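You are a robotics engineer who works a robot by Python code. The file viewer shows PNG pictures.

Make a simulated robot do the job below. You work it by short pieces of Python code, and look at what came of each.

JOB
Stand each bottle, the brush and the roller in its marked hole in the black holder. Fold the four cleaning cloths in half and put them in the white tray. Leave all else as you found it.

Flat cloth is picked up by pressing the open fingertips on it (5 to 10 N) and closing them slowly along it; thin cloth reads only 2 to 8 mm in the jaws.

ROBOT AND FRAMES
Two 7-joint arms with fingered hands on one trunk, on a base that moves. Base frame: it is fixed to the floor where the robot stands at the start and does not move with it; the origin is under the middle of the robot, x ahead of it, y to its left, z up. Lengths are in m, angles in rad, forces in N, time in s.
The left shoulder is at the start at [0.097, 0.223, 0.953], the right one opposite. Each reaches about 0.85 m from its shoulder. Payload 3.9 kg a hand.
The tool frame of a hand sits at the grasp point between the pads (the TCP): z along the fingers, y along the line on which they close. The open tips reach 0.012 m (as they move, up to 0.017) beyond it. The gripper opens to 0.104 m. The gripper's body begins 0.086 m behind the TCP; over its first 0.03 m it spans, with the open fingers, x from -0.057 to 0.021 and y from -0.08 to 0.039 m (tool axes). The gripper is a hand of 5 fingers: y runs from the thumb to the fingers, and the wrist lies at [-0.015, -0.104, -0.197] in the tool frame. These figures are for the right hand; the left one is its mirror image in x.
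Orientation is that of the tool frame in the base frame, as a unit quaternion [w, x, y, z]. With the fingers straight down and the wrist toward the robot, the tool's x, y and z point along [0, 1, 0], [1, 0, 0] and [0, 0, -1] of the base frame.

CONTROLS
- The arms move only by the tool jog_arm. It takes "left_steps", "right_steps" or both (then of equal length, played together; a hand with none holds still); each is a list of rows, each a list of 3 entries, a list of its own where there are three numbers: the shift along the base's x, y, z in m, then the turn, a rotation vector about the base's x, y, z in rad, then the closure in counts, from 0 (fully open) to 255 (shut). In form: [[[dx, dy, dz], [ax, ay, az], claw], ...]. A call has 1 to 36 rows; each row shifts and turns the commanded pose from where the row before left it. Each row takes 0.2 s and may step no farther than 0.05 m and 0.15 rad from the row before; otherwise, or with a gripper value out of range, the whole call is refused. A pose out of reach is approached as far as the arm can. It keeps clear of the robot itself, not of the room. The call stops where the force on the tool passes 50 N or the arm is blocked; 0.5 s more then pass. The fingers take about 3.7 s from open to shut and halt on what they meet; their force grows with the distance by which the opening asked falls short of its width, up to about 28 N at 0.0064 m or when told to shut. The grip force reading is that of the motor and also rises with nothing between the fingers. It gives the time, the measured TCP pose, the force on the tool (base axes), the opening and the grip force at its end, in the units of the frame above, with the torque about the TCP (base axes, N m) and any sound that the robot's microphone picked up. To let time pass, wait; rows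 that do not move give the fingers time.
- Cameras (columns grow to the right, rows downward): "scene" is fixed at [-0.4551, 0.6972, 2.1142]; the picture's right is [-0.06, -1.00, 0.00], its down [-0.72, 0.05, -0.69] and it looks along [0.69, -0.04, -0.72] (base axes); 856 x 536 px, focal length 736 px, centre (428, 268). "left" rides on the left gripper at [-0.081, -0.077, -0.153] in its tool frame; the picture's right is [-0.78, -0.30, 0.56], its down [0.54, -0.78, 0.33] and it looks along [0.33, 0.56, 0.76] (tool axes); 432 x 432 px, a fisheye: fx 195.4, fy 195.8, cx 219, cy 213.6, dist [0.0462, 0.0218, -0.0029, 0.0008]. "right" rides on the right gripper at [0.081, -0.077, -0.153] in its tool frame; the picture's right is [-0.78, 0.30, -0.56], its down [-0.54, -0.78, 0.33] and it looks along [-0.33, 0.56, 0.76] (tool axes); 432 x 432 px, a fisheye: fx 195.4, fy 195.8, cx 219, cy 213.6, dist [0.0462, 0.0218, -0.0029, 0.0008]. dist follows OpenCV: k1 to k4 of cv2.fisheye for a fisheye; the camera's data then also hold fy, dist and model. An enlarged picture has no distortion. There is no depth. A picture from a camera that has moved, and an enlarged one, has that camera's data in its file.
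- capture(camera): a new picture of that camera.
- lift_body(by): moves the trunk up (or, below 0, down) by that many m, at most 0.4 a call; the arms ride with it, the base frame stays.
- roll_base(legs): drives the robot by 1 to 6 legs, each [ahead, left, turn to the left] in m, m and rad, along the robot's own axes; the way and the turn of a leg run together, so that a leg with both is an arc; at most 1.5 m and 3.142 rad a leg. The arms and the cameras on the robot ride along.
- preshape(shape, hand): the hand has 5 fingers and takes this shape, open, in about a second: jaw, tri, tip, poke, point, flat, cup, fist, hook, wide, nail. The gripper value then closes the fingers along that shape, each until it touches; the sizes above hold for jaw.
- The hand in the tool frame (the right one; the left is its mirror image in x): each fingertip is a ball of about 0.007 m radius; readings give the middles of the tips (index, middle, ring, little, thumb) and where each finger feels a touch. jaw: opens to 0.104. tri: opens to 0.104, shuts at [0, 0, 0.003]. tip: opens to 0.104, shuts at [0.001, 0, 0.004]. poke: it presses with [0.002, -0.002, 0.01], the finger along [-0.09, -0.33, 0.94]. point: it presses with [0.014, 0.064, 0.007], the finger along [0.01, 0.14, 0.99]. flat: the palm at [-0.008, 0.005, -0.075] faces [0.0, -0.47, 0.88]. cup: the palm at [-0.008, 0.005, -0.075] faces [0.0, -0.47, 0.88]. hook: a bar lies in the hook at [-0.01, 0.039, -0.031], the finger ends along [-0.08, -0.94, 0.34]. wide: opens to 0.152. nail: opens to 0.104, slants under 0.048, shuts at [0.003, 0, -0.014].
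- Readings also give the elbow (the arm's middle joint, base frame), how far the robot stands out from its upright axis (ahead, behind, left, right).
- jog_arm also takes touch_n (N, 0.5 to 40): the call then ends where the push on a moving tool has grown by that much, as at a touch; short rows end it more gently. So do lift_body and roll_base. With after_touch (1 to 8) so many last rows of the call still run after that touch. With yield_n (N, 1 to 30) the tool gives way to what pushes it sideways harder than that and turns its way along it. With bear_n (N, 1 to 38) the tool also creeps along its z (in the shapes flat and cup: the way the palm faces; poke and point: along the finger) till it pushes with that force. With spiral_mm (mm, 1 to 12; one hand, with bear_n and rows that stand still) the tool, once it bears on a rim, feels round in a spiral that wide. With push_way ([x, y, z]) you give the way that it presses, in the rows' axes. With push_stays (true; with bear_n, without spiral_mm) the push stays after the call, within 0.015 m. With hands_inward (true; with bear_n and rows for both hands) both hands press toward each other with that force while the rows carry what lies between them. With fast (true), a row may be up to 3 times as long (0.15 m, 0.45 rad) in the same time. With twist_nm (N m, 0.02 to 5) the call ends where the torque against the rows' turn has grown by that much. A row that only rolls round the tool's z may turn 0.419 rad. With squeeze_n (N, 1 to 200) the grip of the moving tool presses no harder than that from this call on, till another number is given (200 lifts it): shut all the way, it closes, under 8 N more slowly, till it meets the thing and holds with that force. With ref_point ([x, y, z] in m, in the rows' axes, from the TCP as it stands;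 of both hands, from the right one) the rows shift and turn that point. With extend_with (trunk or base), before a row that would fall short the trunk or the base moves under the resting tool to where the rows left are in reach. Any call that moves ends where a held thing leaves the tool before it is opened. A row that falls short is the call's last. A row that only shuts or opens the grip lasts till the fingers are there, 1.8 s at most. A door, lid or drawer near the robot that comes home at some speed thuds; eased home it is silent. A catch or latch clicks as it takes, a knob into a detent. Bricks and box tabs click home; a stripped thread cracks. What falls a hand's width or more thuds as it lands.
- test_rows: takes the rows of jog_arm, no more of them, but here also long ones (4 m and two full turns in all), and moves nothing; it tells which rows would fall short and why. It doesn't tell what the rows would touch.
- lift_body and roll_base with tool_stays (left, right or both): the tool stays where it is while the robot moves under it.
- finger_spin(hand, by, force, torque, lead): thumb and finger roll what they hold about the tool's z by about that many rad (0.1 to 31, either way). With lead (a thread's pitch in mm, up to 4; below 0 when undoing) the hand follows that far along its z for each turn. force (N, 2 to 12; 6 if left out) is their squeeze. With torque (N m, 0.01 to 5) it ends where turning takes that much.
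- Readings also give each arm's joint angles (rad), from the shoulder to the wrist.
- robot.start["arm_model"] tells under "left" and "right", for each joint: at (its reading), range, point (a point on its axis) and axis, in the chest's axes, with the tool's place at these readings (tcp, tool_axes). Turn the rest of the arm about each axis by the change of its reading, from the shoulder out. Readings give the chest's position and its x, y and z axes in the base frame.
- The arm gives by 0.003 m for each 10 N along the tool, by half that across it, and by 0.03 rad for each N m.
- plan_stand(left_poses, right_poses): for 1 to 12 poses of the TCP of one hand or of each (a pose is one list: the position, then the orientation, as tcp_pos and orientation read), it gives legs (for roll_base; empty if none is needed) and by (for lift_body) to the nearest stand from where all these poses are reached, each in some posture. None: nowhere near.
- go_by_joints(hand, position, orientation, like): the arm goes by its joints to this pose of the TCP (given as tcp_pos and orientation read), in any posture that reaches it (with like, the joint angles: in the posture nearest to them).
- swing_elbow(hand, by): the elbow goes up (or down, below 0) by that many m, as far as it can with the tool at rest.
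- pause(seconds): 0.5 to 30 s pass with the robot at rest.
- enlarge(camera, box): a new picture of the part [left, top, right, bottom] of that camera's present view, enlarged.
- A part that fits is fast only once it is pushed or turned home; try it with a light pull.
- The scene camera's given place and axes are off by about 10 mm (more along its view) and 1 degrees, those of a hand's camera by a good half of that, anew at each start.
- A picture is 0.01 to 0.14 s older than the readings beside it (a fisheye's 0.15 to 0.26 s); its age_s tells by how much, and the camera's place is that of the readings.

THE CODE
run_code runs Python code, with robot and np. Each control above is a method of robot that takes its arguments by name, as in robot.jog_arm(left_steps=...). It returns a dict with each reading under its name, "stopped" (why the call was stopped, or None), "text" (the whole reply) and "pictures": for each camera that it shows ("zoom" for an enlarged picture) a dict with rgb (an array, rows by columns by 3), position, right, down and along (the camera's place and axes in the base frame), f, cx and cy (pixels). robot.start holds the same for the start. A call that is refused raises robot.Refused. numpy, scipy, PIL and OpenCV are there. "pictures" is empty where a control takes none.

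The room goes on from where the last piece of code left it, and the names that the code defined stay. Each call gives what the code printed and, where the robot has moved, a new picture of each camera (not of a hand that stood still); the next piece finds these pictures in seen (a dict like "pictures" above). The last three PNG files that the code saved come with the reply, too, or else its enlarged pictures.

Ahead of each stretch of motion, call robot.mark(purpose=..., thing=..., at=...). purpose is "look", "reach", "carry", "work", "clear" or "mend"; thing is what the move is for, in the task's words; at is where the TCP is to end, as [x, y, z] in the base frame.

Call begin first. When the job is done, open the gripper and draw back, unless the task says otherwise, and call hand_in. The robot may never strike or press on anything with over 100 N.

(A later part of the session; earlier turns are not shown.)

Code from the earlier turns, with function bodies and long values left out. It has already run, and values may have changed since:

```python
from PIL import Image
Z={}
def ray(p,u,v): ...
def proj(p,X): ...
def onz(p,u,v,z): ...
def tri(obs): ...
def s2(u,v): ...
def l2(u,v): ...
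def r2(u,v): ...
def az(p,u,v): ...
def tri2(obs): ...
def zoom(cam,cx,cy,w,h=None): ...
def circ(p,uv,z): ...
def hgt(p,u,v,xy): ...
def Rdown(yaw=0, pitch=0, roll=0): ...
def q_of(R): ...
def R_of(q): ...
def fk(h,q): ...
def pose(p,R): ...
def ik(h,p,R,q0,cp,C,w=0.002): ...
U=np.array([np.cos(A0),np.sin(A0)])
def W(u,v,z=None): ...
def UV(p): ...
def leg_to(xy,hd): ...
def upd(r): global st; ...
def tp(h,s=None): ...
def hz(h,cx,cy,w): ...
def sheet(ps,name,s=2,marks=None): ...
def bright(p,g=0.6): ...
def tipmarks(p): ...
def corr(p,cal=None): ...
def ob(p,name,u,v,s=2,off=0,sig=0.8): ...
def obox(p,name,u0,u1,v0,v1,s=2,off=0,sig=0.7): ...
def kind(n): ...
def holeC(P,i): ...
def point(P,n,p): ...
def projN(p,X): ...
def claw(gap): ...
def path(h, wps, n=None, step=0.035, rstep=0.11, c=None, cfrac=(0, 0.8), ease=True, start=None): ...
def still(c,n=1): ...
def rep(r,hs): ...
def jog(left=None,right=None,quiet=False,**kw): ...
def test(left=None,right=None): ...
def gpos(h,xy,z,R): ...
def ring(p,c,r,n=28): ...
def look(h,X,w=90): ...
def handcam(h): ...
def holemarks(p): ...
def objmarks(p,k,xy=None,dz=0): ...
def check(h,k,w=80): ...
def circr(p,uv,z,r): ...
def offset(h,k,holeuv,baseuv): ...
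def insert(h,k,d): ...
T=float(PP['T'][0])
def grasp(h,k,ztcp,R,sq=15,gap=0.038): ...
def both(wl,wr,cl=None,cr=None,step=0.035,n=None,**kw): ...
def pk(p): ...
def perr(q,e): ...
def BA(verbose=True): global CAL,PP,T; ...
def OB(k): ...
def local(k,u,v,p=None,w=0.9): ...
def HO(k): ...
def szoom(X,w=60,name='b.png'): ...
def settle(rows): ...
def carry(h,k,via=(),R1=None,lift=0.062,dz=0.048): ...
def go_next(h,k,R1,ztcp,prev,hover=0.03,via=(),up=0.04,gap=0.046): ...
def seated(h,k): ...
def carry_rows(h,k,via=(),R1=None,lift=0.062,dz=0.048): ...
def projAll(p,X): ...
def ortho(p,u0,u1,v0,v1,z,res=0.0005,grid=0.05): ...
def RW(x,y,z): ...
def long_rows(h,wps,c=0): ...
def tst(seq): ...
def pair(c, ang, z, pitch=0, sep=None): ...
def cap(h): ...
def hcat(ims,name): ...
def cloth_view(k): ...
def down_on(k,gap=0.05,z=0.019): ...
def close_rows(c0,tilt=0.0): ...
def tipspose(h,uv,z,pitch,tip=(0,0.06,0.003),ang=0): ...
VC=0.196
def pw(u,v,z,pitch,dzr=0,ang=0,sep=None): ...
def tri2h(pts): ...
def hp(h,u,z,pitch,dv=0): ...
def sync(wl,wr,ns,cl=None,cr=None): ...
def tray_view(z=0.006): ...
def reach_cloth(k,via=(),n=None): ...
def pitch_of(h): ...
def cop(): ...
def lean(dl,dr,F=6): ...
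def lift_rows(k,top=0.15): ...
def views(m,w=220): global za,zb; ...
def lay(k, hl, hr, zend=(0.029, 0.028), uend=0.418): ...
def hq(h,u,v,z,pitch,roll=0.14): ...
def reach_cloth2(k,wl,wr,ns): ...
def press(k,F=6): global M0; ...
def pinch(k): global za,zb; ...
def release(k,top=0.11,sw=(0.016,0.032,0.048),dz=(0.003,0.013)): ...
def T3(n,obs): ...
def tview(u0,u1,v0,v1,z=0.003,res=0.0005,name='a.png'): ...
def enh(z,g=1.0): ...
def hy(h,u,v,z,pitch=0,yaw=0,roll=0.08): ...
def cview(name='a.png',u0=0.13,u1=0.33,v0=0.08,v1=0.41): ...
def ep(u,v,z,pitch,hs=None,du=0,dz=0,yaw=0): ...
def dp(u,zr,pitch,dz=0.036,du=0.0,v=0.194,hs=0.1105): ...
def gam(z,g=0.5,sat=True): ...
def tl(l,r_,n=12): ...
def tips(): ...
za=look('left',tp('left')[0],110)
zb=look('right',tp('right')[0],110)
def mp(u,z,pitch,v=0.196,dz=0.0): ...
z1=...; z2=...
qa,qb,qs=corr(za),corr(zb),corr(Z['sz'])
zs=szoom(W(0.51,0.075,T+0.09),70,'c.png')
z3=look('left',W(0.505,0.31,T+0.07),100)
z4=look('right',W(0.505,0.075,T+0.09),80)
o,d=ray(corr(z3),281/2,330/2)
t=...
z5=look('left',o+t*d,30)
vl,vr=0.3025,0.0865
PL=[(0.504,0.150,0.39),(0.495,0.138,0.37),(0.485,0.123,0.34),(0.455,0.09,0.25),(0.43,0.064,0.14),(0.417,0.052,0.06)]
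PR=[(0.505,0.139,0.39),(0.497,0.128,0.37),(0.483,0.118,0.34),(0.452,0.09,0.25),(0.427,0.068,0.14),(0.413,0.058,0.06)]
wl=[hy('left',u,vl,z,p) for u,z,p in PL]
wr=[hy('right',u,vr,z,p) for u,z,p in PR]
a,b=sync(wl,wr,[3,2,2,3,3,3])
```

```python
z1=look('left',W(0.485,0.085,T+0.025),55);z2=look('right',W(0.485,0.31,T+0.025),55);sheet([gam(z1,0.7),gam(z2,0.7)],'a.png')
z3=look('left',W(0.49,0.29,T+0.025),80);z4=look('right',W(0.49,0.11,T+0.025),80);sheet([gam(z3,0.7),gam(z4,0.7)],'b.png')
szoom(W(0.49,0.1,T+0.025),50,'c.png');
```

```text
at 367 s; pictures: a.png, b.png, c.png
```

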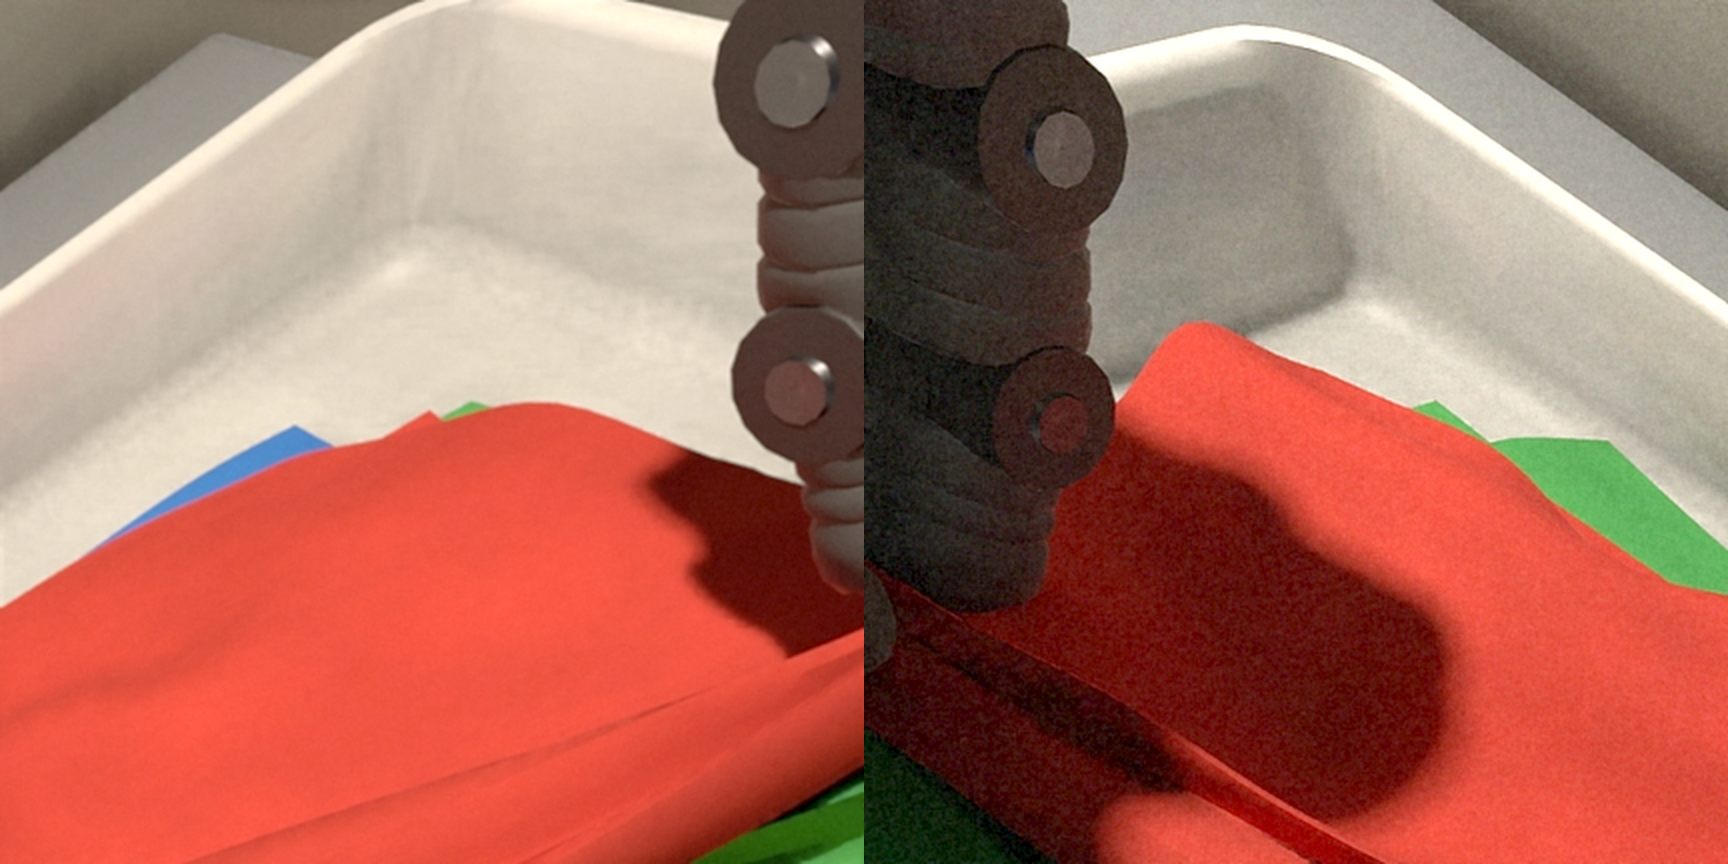

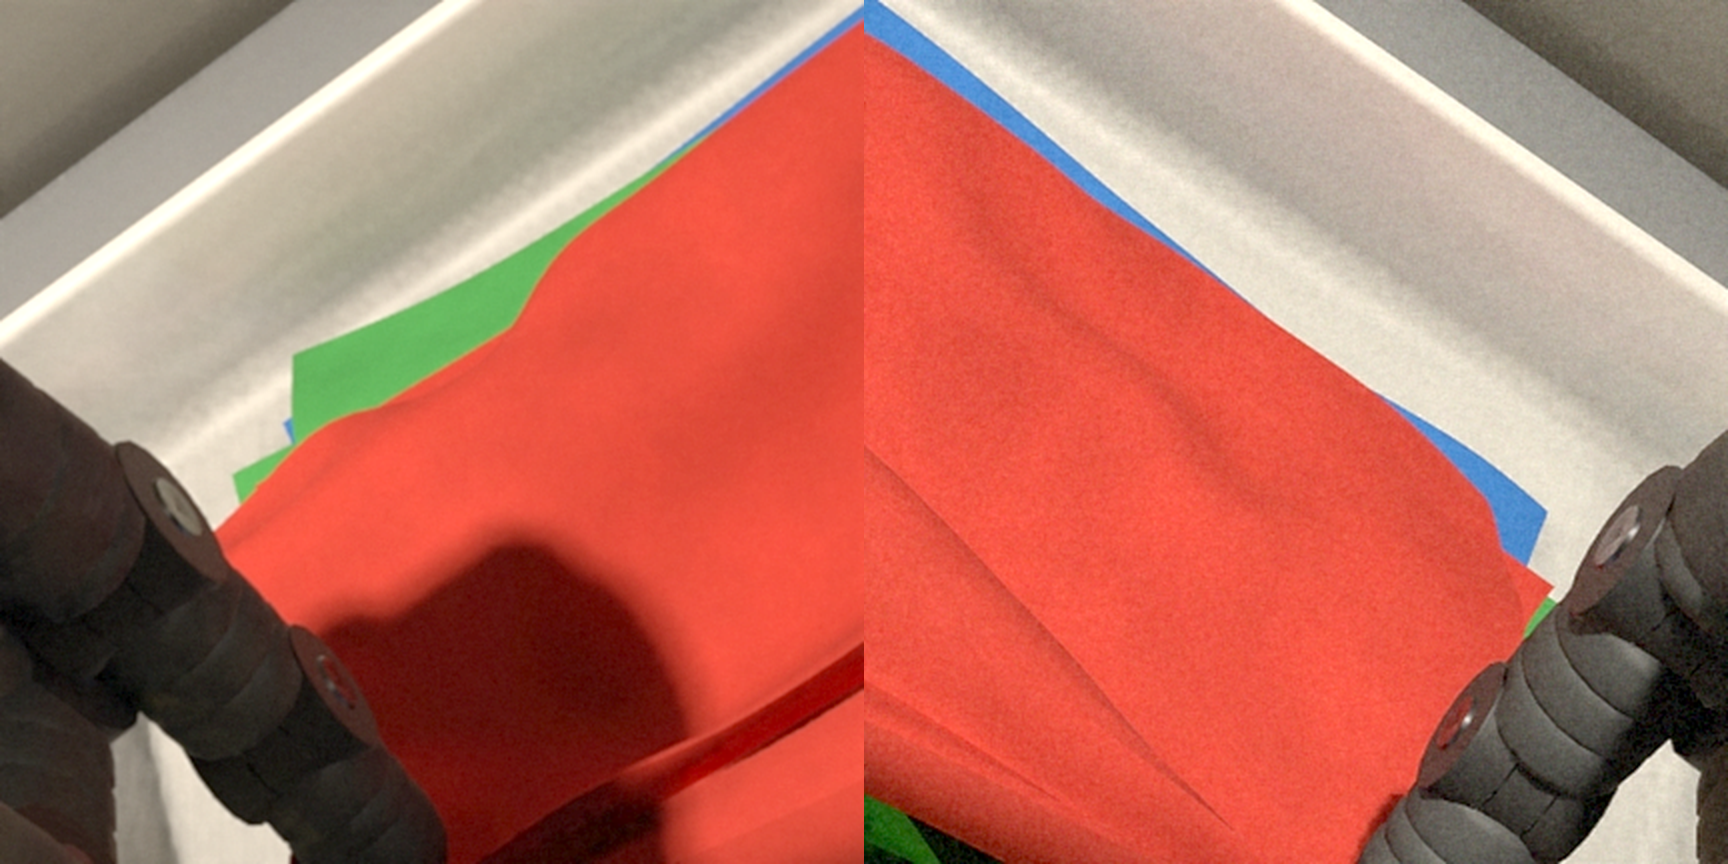

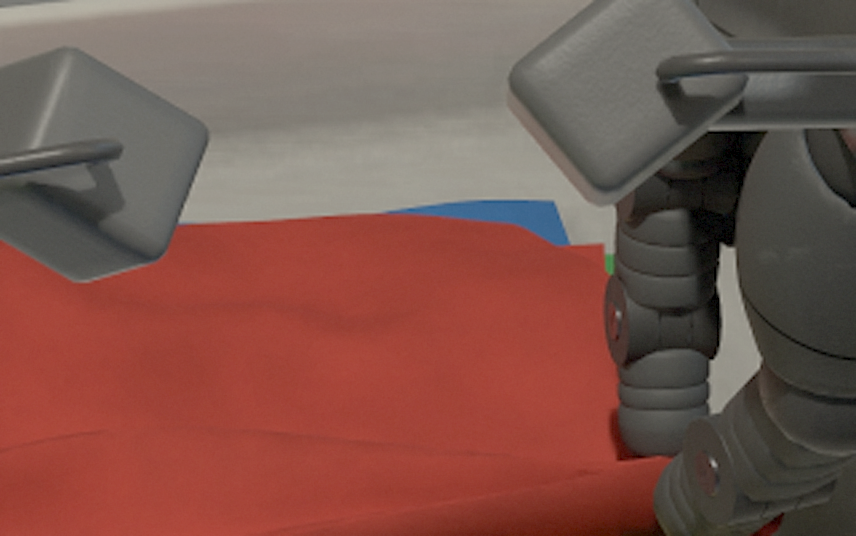

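```python
q1,q2,q3,q4=[corr(z) for z in (z1,z2,z3,z4)]
T3('notch',[(q3,515/2,327/2),(q2,(1675-864)/2,585/2)])
T3('green farL top',[(q3,294/2,354/2),(q2,(1608-864)/2,441/2)])
T3('green farL bottom',[(q3,234/2,475/2),(q2,(1437-864)/2,401/2)])
T3('red bottom farR',[(q1,430/2,410/2),(q4,(1553-864)/2,586/2)])
T3('green farR',[(q1,472/2,402/2),(q4,(1558-864)/2,602/2)])
T3('bump L',[(q3,335/2,420/2),(q2,(1490-864)/2,443/2)])
T3('top chamfer R',[(q1,535/2,402/2),(q4,(1523-864)/2,625/2)])
o,d=ray(q2,(1195-864)/2,322/2)
for z in (0.02,0.03,0.04,0.05): t=(T+z-o[2])/d[2];print(z,UV(o+t*d)[:2])
```

```text
notch [0.4914 0.2724 0.034 ] [0.0013, 0.0013]
green farL top [0.5294 0.3092 0.0134] [0.0012, 0.0012]
green farL bottom [0.5121 0.3216 0.0176] [0.0013, 0.0013]
red bottom farR [0.495  0.0694 0.0206] [0.0008, 0.0008]
green farR [0.4886 0.0702 0.0252] [0.0011, 0.0011]
bump L [0.4914 0.2968 0.0377] [0.0014, 0.0014]
top chamfer R [0.4705 0.0798 0.0395] [0.0007, 0.0007]
0.02 [0.4992 0.3427]
0.03 [0.4901 0.3329]
0.04 [0.4811 0.3232]
0.05 [0.472  0.3134]
at 367 s; pictures: none, as the robot has not moved
```

```python
PL=[(0.425,0.08,0.14),(0.46,0.14,0.28),(0.497,0.18,0.40),(0.520,0.168,0.44)]
PR=[(0.423,0.083,0.14),(0.46,0.136,0.28),(0.497,0.17,0.40),(0.520,0.155,0.44)]
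wl=[hy('left',u,vl,z,p) for u,z,p in PL];wr=[hy('right',u,vr,z,p) for u,z,p in PR]
a,b=sync(wl,wr,[3,4,4,4])
robot.mark(purpose='mend',thing='red cloth',at=list(wl[-1][0]))
if test(a,b):
    jog(a+still(255,3),b+still(255,3));views((tp('left')[0]+tp('right')[0])/2-[0,0,0.07],230)
    z3=look('left',W(0.515,0.31,T+0.07),100);z4=look('right',W(0.515,0.075,T+0.08),90);sheet([gam(z3,0.6),gam(z4,0.6)],'a.png')
```

```text
t 370.7 stopped: None
left tcp [0.8665 0.4388 0.968 ] uv [0.5206 0.3025] zaxis [ 0.4319 -0.0456 -0.9007] F [-0.2, 0.5, 0.1] M [-0.03, 0.02, -0.05] gap 0.0097 grip 11.5 elbow [0.447, 0.639, 1.045]
right tcp [0.8856 0.2242 0.9542] uv [0.5205 0.087 ] zaxis [ 0.4199  0.1181 -0.8999] F [-0.7, 0.5, 0.4] M [-0.05, -0.02, -0.09] gap 0.005 grip 12.3 elbow [0.455, 0.032, 1.002]
  | left joints allow a turn about the tool's z of: [0.873, -0.524]
  | right joints allow a turn about the tool's z of: [1.396, -0.175]
at 372 s; pictures: scene, right, left, b.png, c.png, a.png
```

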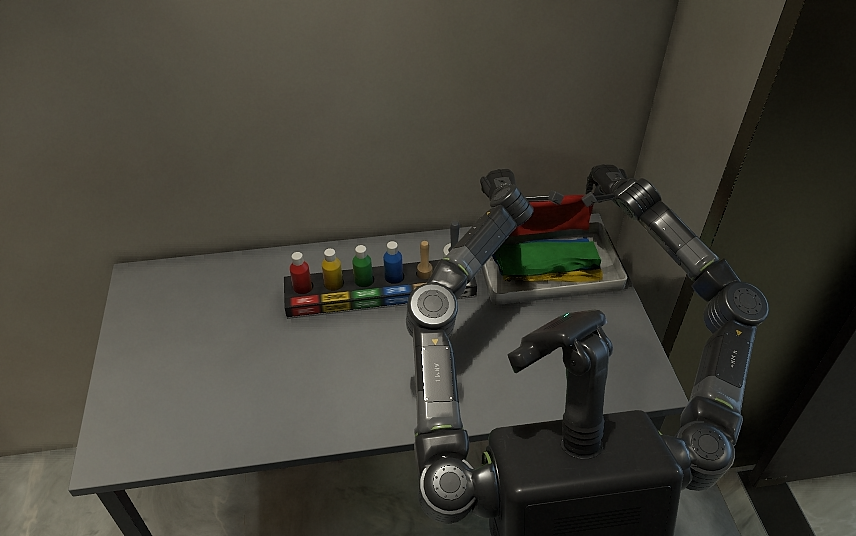

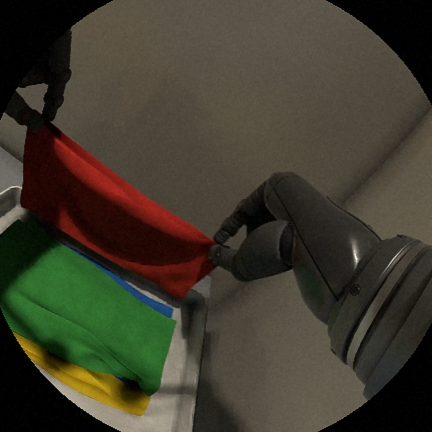

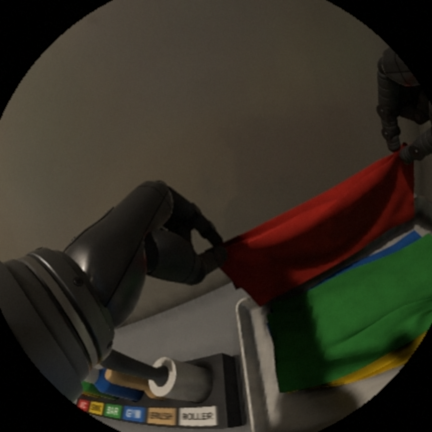

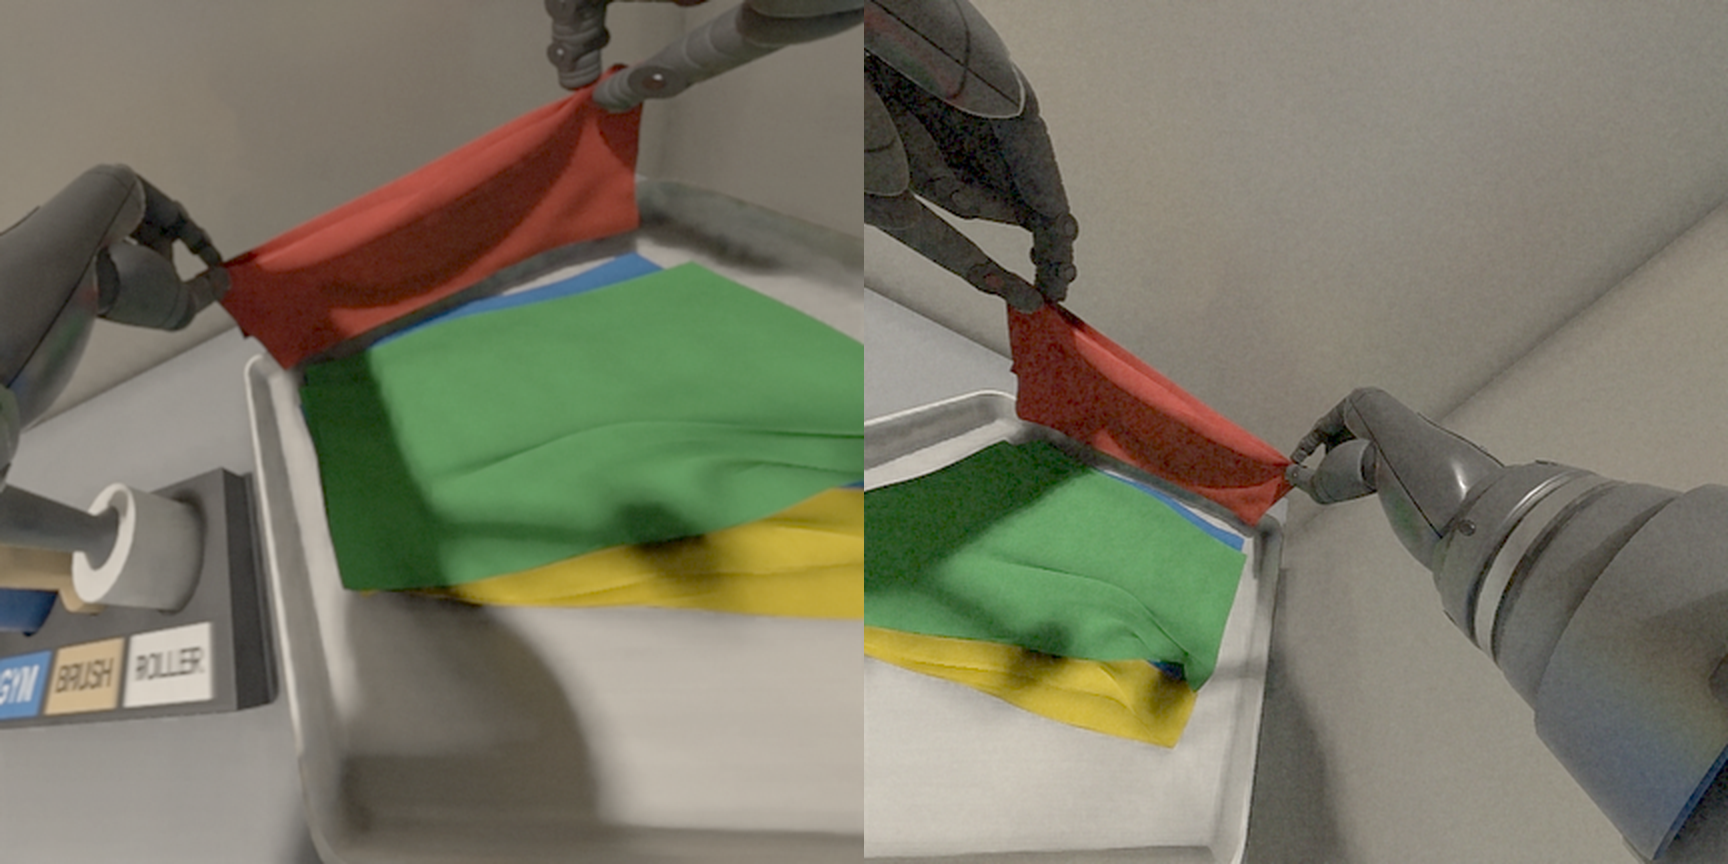

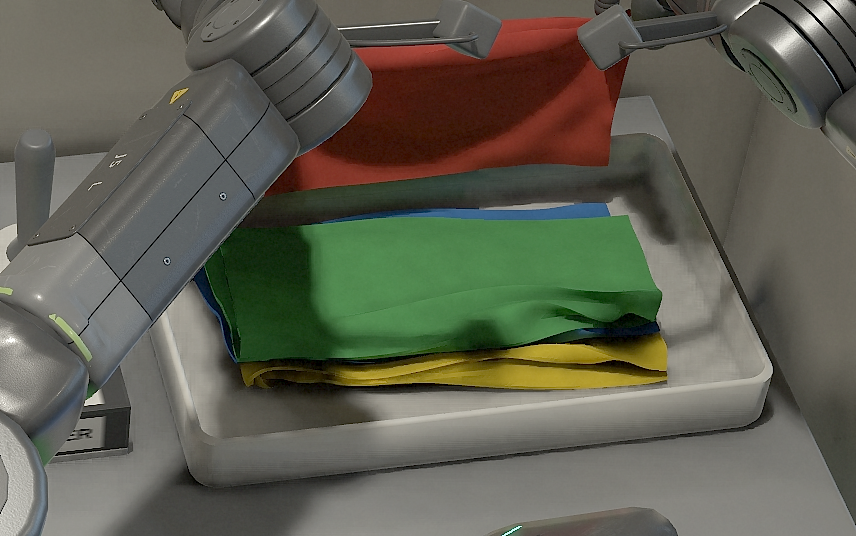

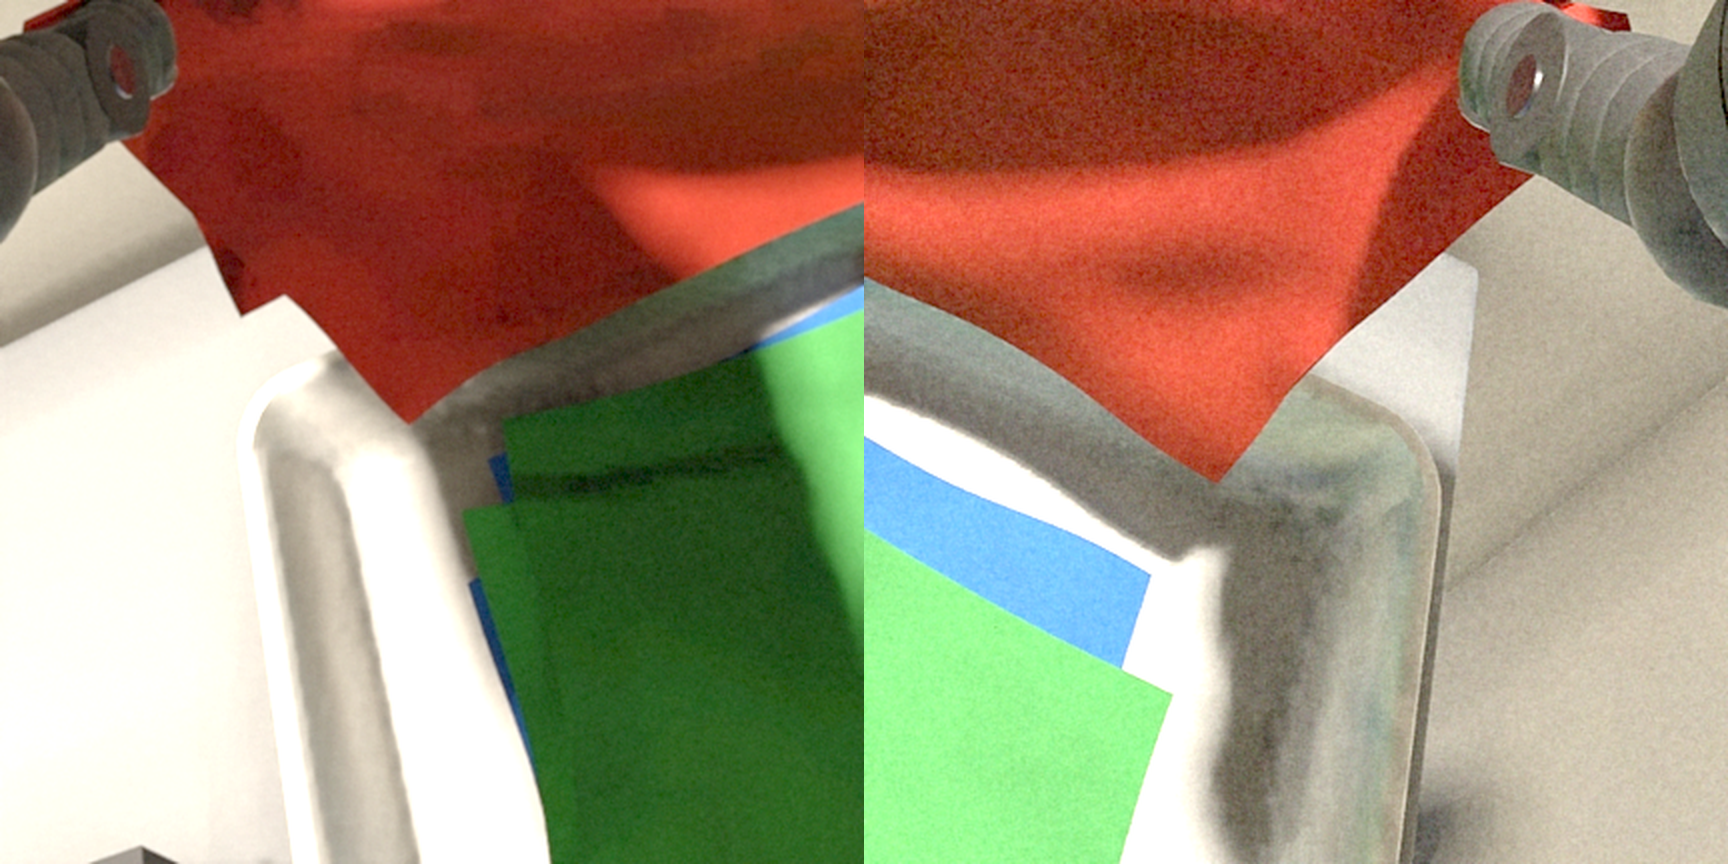

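```python
qa,qb,qs,q3,q4=corr(za),corr(zb),corr(Z['sz']),corr(z3),corr(z4)
z2=look('right',W(0.52,0.32,T+0.06),60);q2=corr(z2)
T3('near LL',[(q3,409/2,425/2),(qb,(1017-864)/2,417/2)])
T3('far LL',[(q3,243/2,316/2),(qb,(1011-864)/2,371/2)])
T3('near LR',[(qa,639/2,227/2),(q4,(1217-864)/2,483/2),(qs,609,166)])
Image.fromarray(gam(z2,0.6)['rgb']).resize((864,864),Image.BICUBIC).save('b.png')
```

```text
near LL [0.5202 0.3187 0.0434] [0.0015, 0.0015]
far LL [0.5326 0.3334 0.0789] [0.0019, 0.0019]
near LR [0.5139 0.0741 0.0444] [0.001, 0.0013, 0.0004]
at 372 s; pictures: b.png
```

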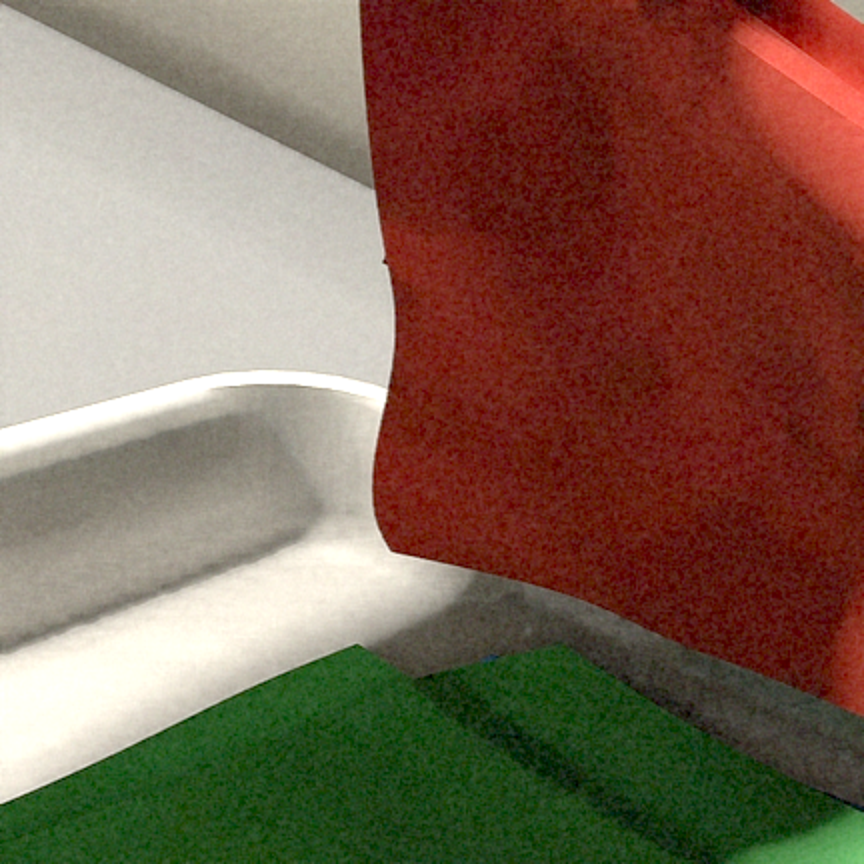

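```python
PL=[(0.518,0.146,0.44),(0.508,0.136,0.42),(0.488,0.129,0.37),(0.468,0.114,0.31),(0.448,0.102,0.25),(0.42,0.074,0.14),(0.404,0.053,0.06)]
PR=[(0.518,0.132,0.44),(0.508,0.122,0.42),(0.488,0.116,0.37),(0.468,0.106,0.31),(0.448,0.096,0.25),(0.42,0.074,0.14),(0.403,0.059,0.06)]
wl=[hy('left',u,vl,z,p) for u,z,p in PL];wr=[hy('right',u,vr,z,p) for u,z,p in PR]
a,b=sync(wl,wr,[3,2,2,2,2,3,3])
robot.mark(purpose='carry',thing='red cloth',at=list(wl[-1][0]))
if test(a,b):
    jog(a+still(255,2),b+still(255,2));views(W(0.45,0.195,T+0.04),220);tray_view(0.026)
```

```text
t 376.2 stopped: None
left tcp [0.7499 0.4291 0.8518] uv [0.4036 0.3032] zaxis [ 0.0668 -0.0749 -0.995 ] F [-0.2, 0.3, 0.1] M [-0.04, -0.03, -0.01] gap 0.0098 grip 12.0 elbow [0.447, 0.693, 1.021]
right tcp [0.7682 0.213  0.8576] uv [0.4025 0.0864] zaxis [ 0.0472  0.0841 -0.9953] F [-0.6, 0.4, 0.1] M [-0.03, -0.09, -0.07] gap 0.0045 grip 12.3 elbow [0.425, -0.017, 0.988]
  | left joints allow a turn about the tool's z of: [1.571, -1.047]
  | right joints allow a turn about the tool's z of: [1.92, -0.349]
at 376 s; pictures: scene, right, left, b.png, c.png, a.png
```

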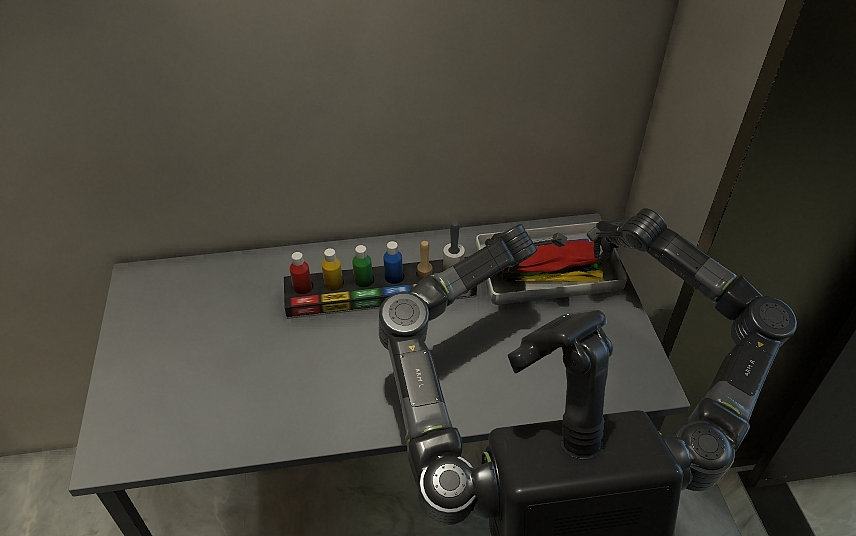

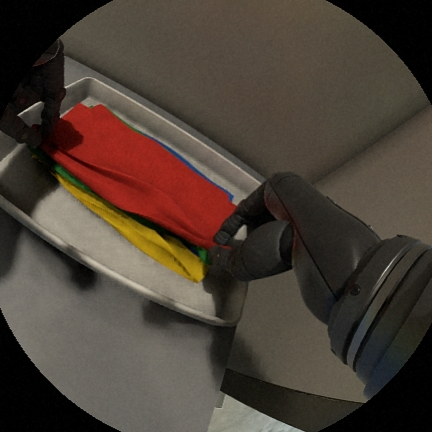

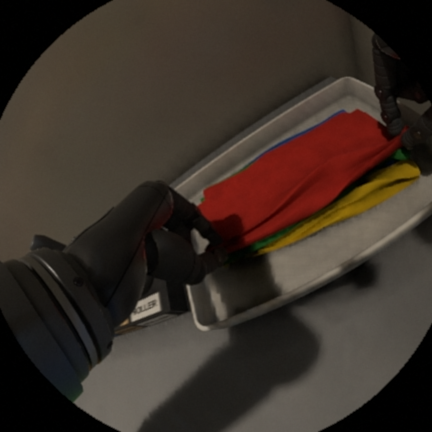

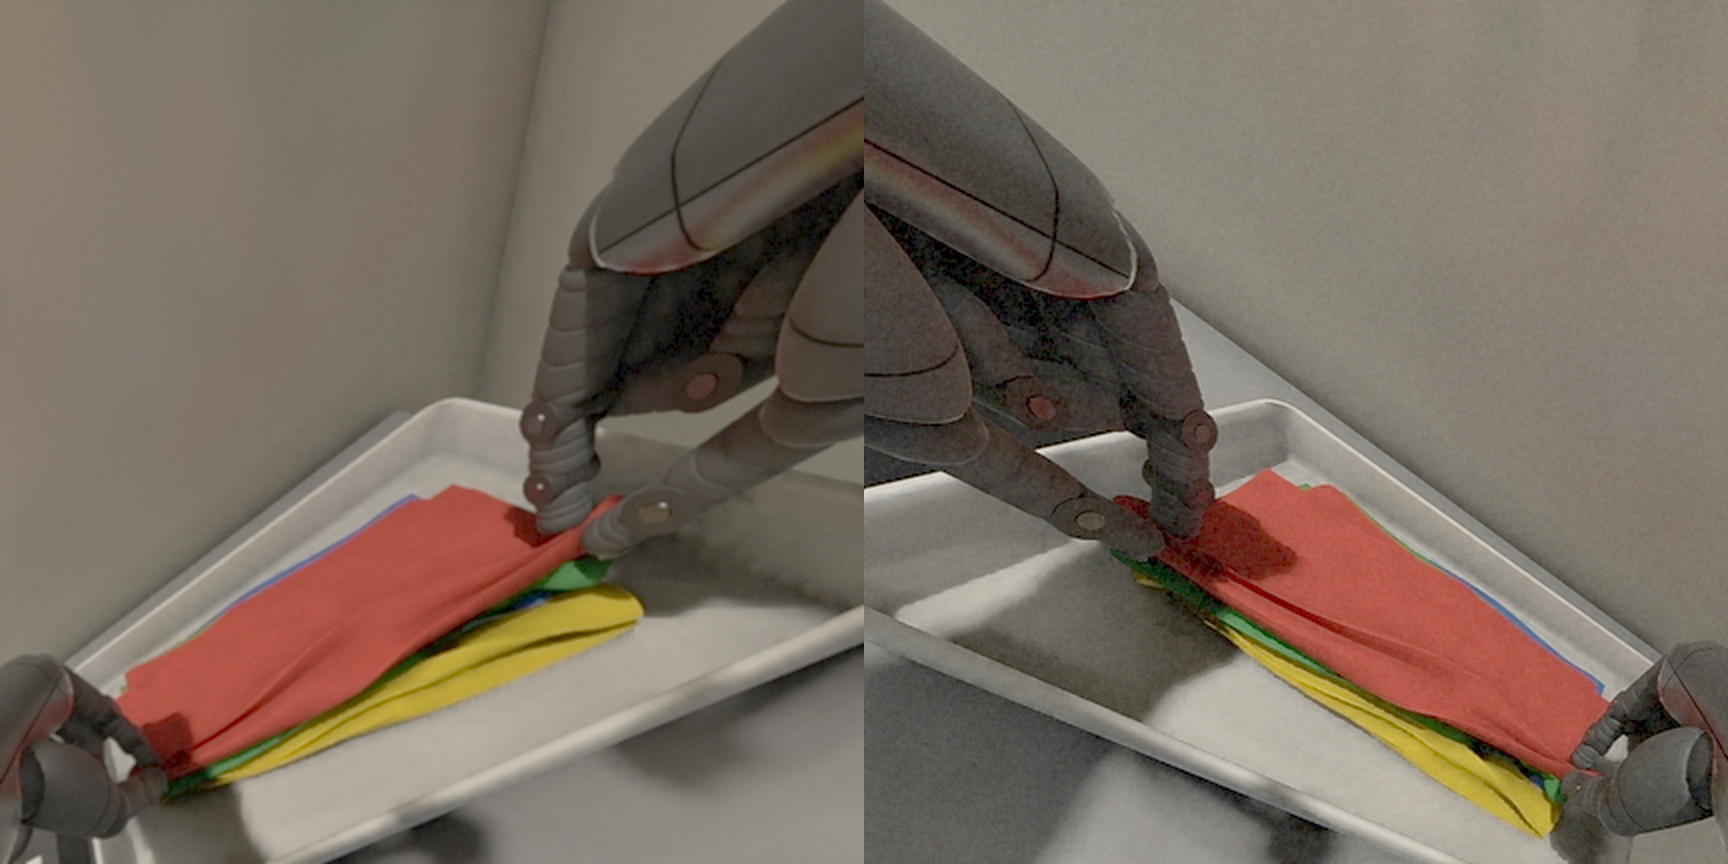

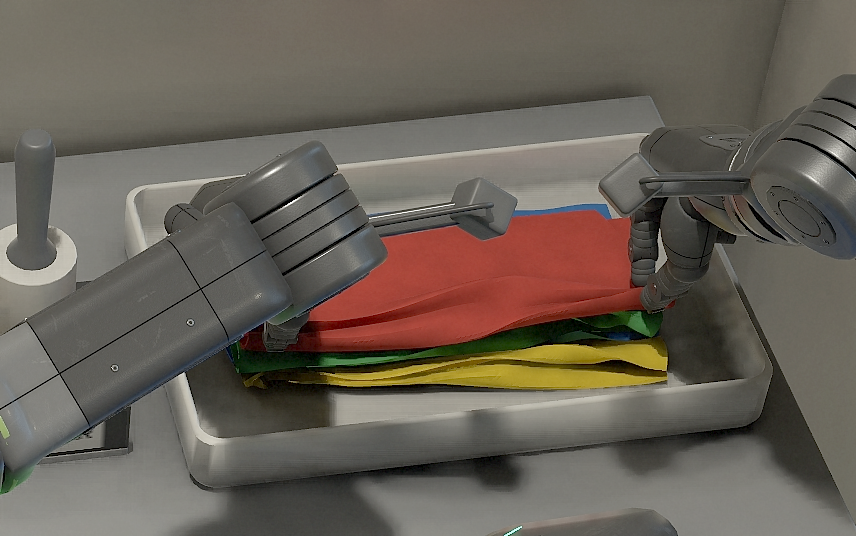

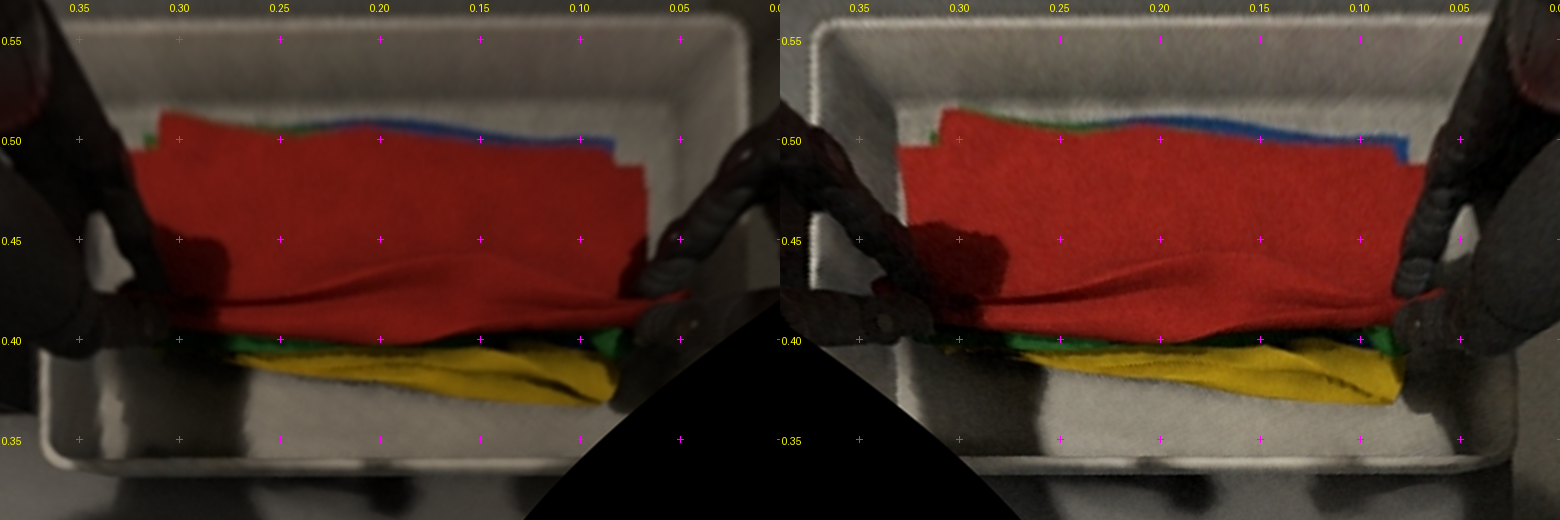

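```python
co=claw(0.024)
ql,qr=UV(tp('left')[0])-[0,0,T],UV(tp('right')[0])-[0,0,T]
wl=[hy('left',ql[0]-0.012,vl,ql[2]+0.004,0.04),hy('left',ql[0]-0.025,vl,ql[2]+0.018,0.02),hy('left',ql[0]-0.045,vl,0.125,0.02)]
wr=[hy('right',qr[0]-0.015,vr,qr[2]+0.002,0.04),hy('right',qr[0]-0.030,vr,qr[2]+0.013,0.02),hy('right',qr[0]-0.045,vr+0.004,0.125,0.02)]
a,b=sync(wl,wr,[3,3,4])
for x in a+b: x[2]=co
robot.mark(purpose='clear',thing='red cloth',at=list(wl[-1][0]))
if test(a,b):
    jog(still(co,1),still(co,1),quiet=True)
    jog(a+still(co,2),b+still(co,2));views(W(0.445,VC,T+0.025),200);tray_view(0.026)
```

```text
t 380.1 stopped: None
left tcp [0.7047 0.4241 0.9236] uv [0.3582 0.3023] zaxis [ 0.0188 -0.0741 -0.9971] F [-0.5, 0.3, 0.2] M [-0.02, -0.04, -0.01] gap 0.0255 grip 0.1 elbow [0.434, 0.698, 1.061]
right tcp [0.7229 0.2125 0.9243] uv [0.3574 0.0899] zaxis [ 0.0116  0.084  -0.9964] F [-0.6, 0.2, 0.3] M [-0.01, -0.05, -0.07] gap 0.025 grip 0.1 elbow [0.412, -0.027, 1.015]
  | left joints allow a turn about the tool's z of: [1.745, -1.047]
  | right joints allow a turn about the tool's z of: [2.094, -0.349]
at 380 s; pictures: scene, right, left, b.png, c.png, a.png
```

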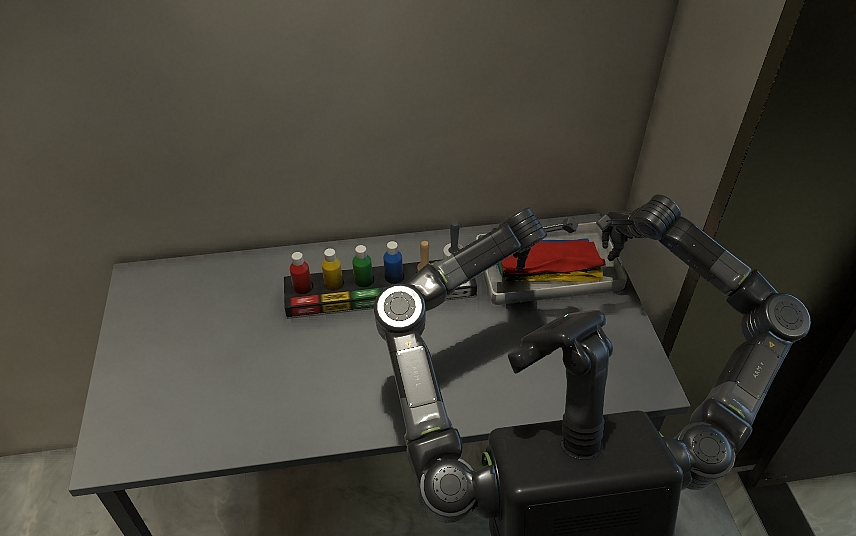

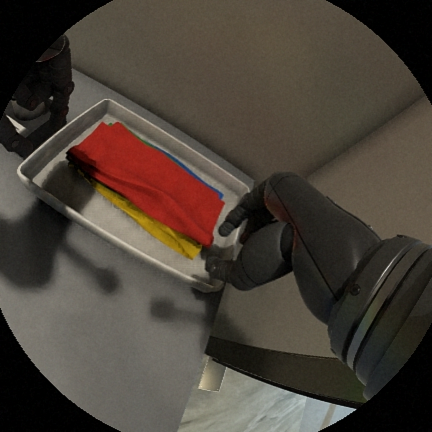

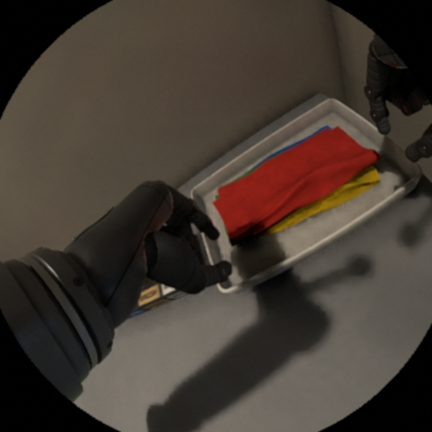

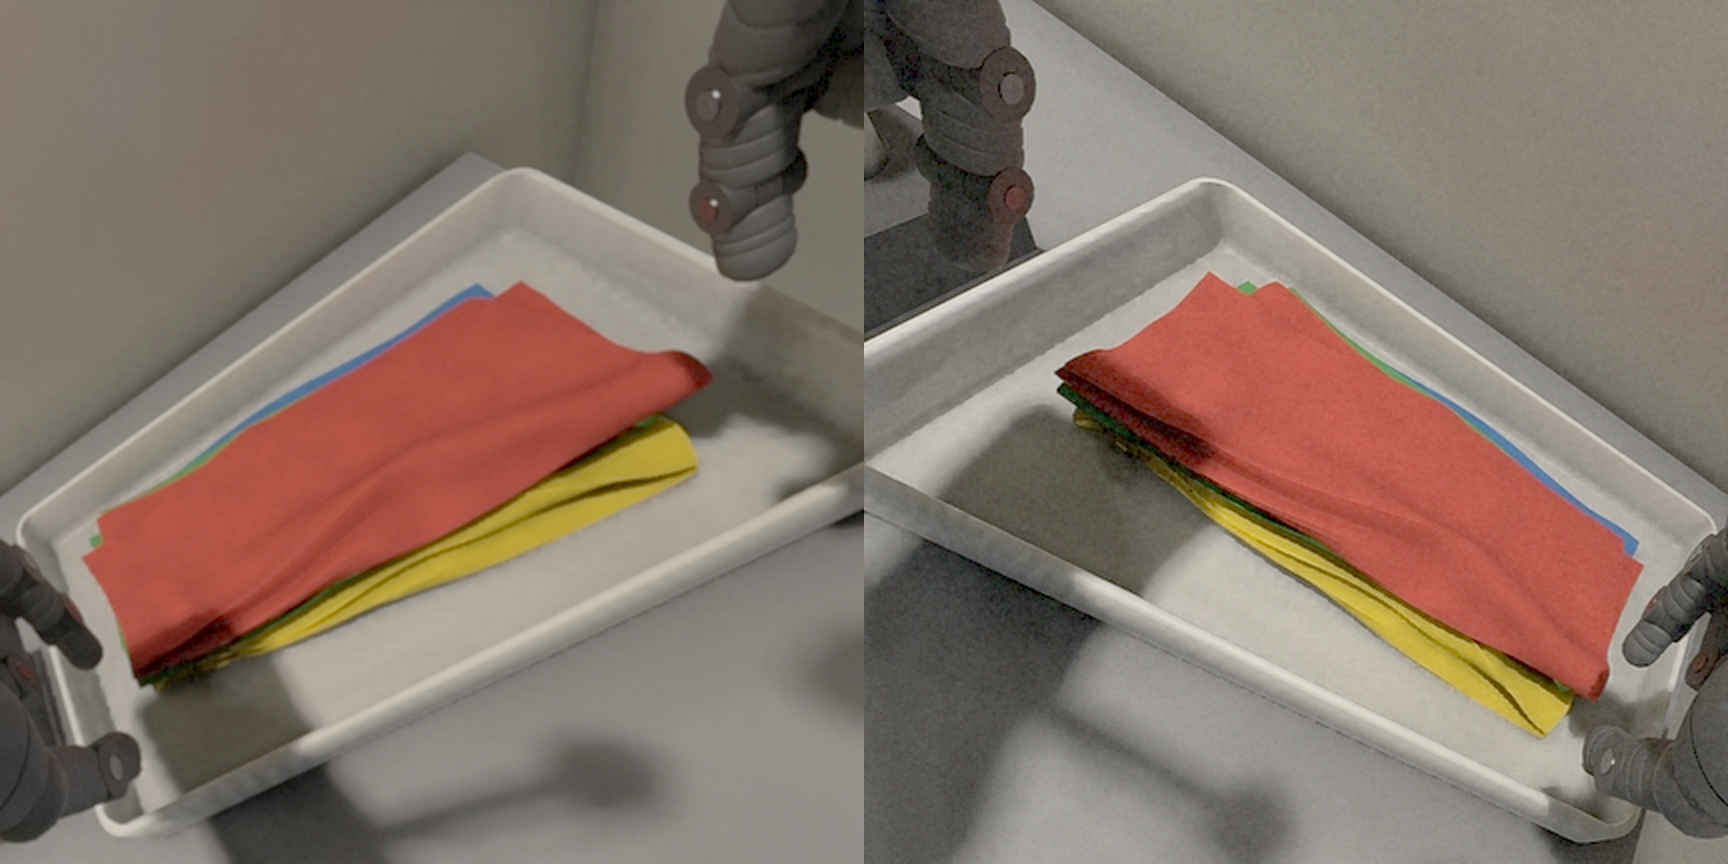

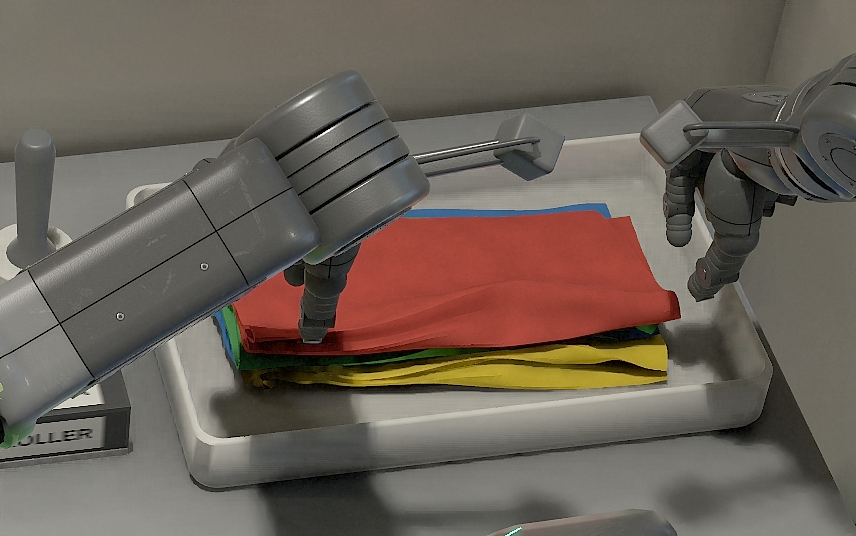

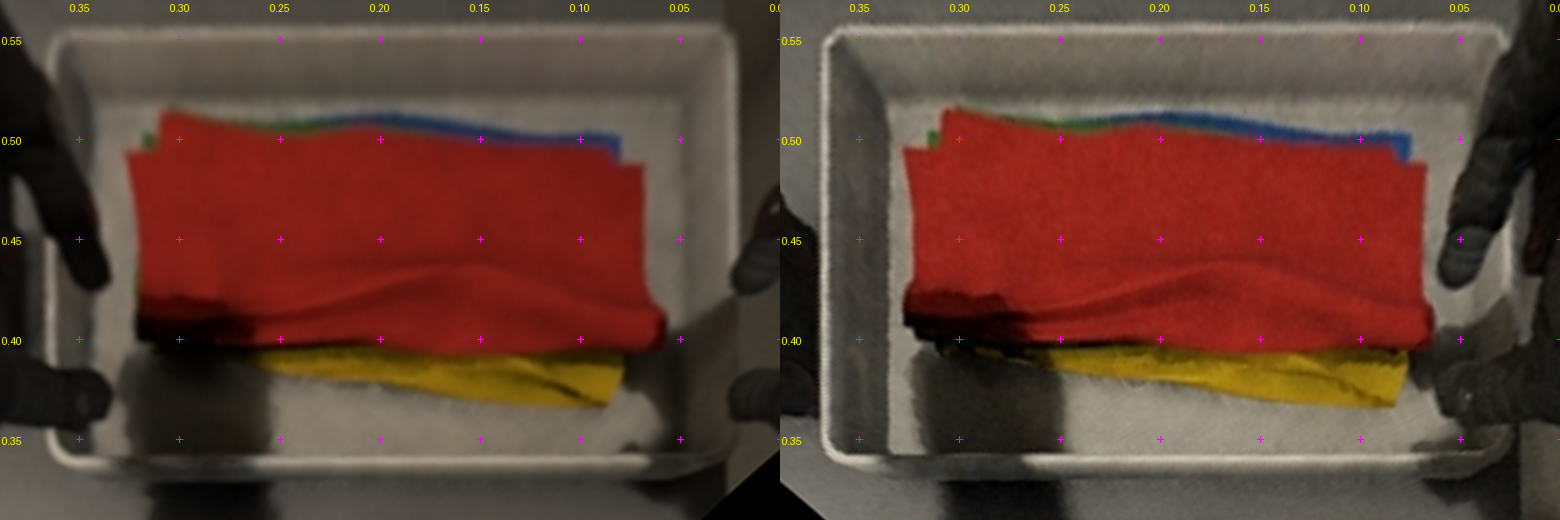

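```python
qa,qb,qs=corr(za),corr(zb),corr(Z['sz'])
tl_=T3('top L',[(qa,84/2,557/2),(qb,(1211-864)/2,271/2)])
bl_=T3('bottom L',[(qa,98/2,517/2),(qb,(1276-864)/2,282/2)])
tr_=T3('top R',[(qa,474/2,296/2),(qb,(1624-864)/2,541/2),(qs,600,211)])
br_=T3('bottom R',[(qa,521/2,281/2),(qb,(1644-864)/2,566/2),(qs,629,216)])
T3('fold R',[(qa,712/2,378/2),(qb,(1599-864)/2,699/2),(qs,680,317)])
T3('fold R top',[(qa,676/2,352/2),(qb,(1608-864)/2,666/2),(qs,671,291)])
T3('fold L',[(qa,135/2,679/2),(qb,(1056-864)/2,372/2),(qs,245,351)])
T3('fold L top',[(qb,(1092-864)/2,351/2),(qs,238,322)])
print(np.linalg.norm(tl_-bl_),np.linalg.norm(tr_-br_))
z1=look('left',W(0.41,0.08,T+0.03),60);z2=look('right',W(0.41,0.31,T+0.03),60);sheet([gam(z1,0.6),gam(z2,0.5)],'a.png')
```

```text
top L [0.488  0.3229 0.0345] [0.0014, 0.0014]
bottom L [0.5146 0.3081 0.026 ] [0.0004, 0.0004]
top R [0.5021 0.0805 0.0192] [0.0009, 0.0007, 0.0016]
bottom R [0.4933 0.064  0.0203] [0.0008, 0.0003, 0.0007]
fold R [0.3897 0.0694 0.0415] [0.0008, 0.001, 0.0009]
fold R top [0.4024 0.0732 0.0498] [0.0013, 0.0015, 0.0004]
fold L [0.3993 0.3183 0.0407] [0.0013, 0.0007, 0.0007]
fold L top [0.4171 0.3181 0.0433] [0.0025, 0.0025]
0.031611921901858485 0.01876252048560975
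at 380 s; pictures: a.png
```

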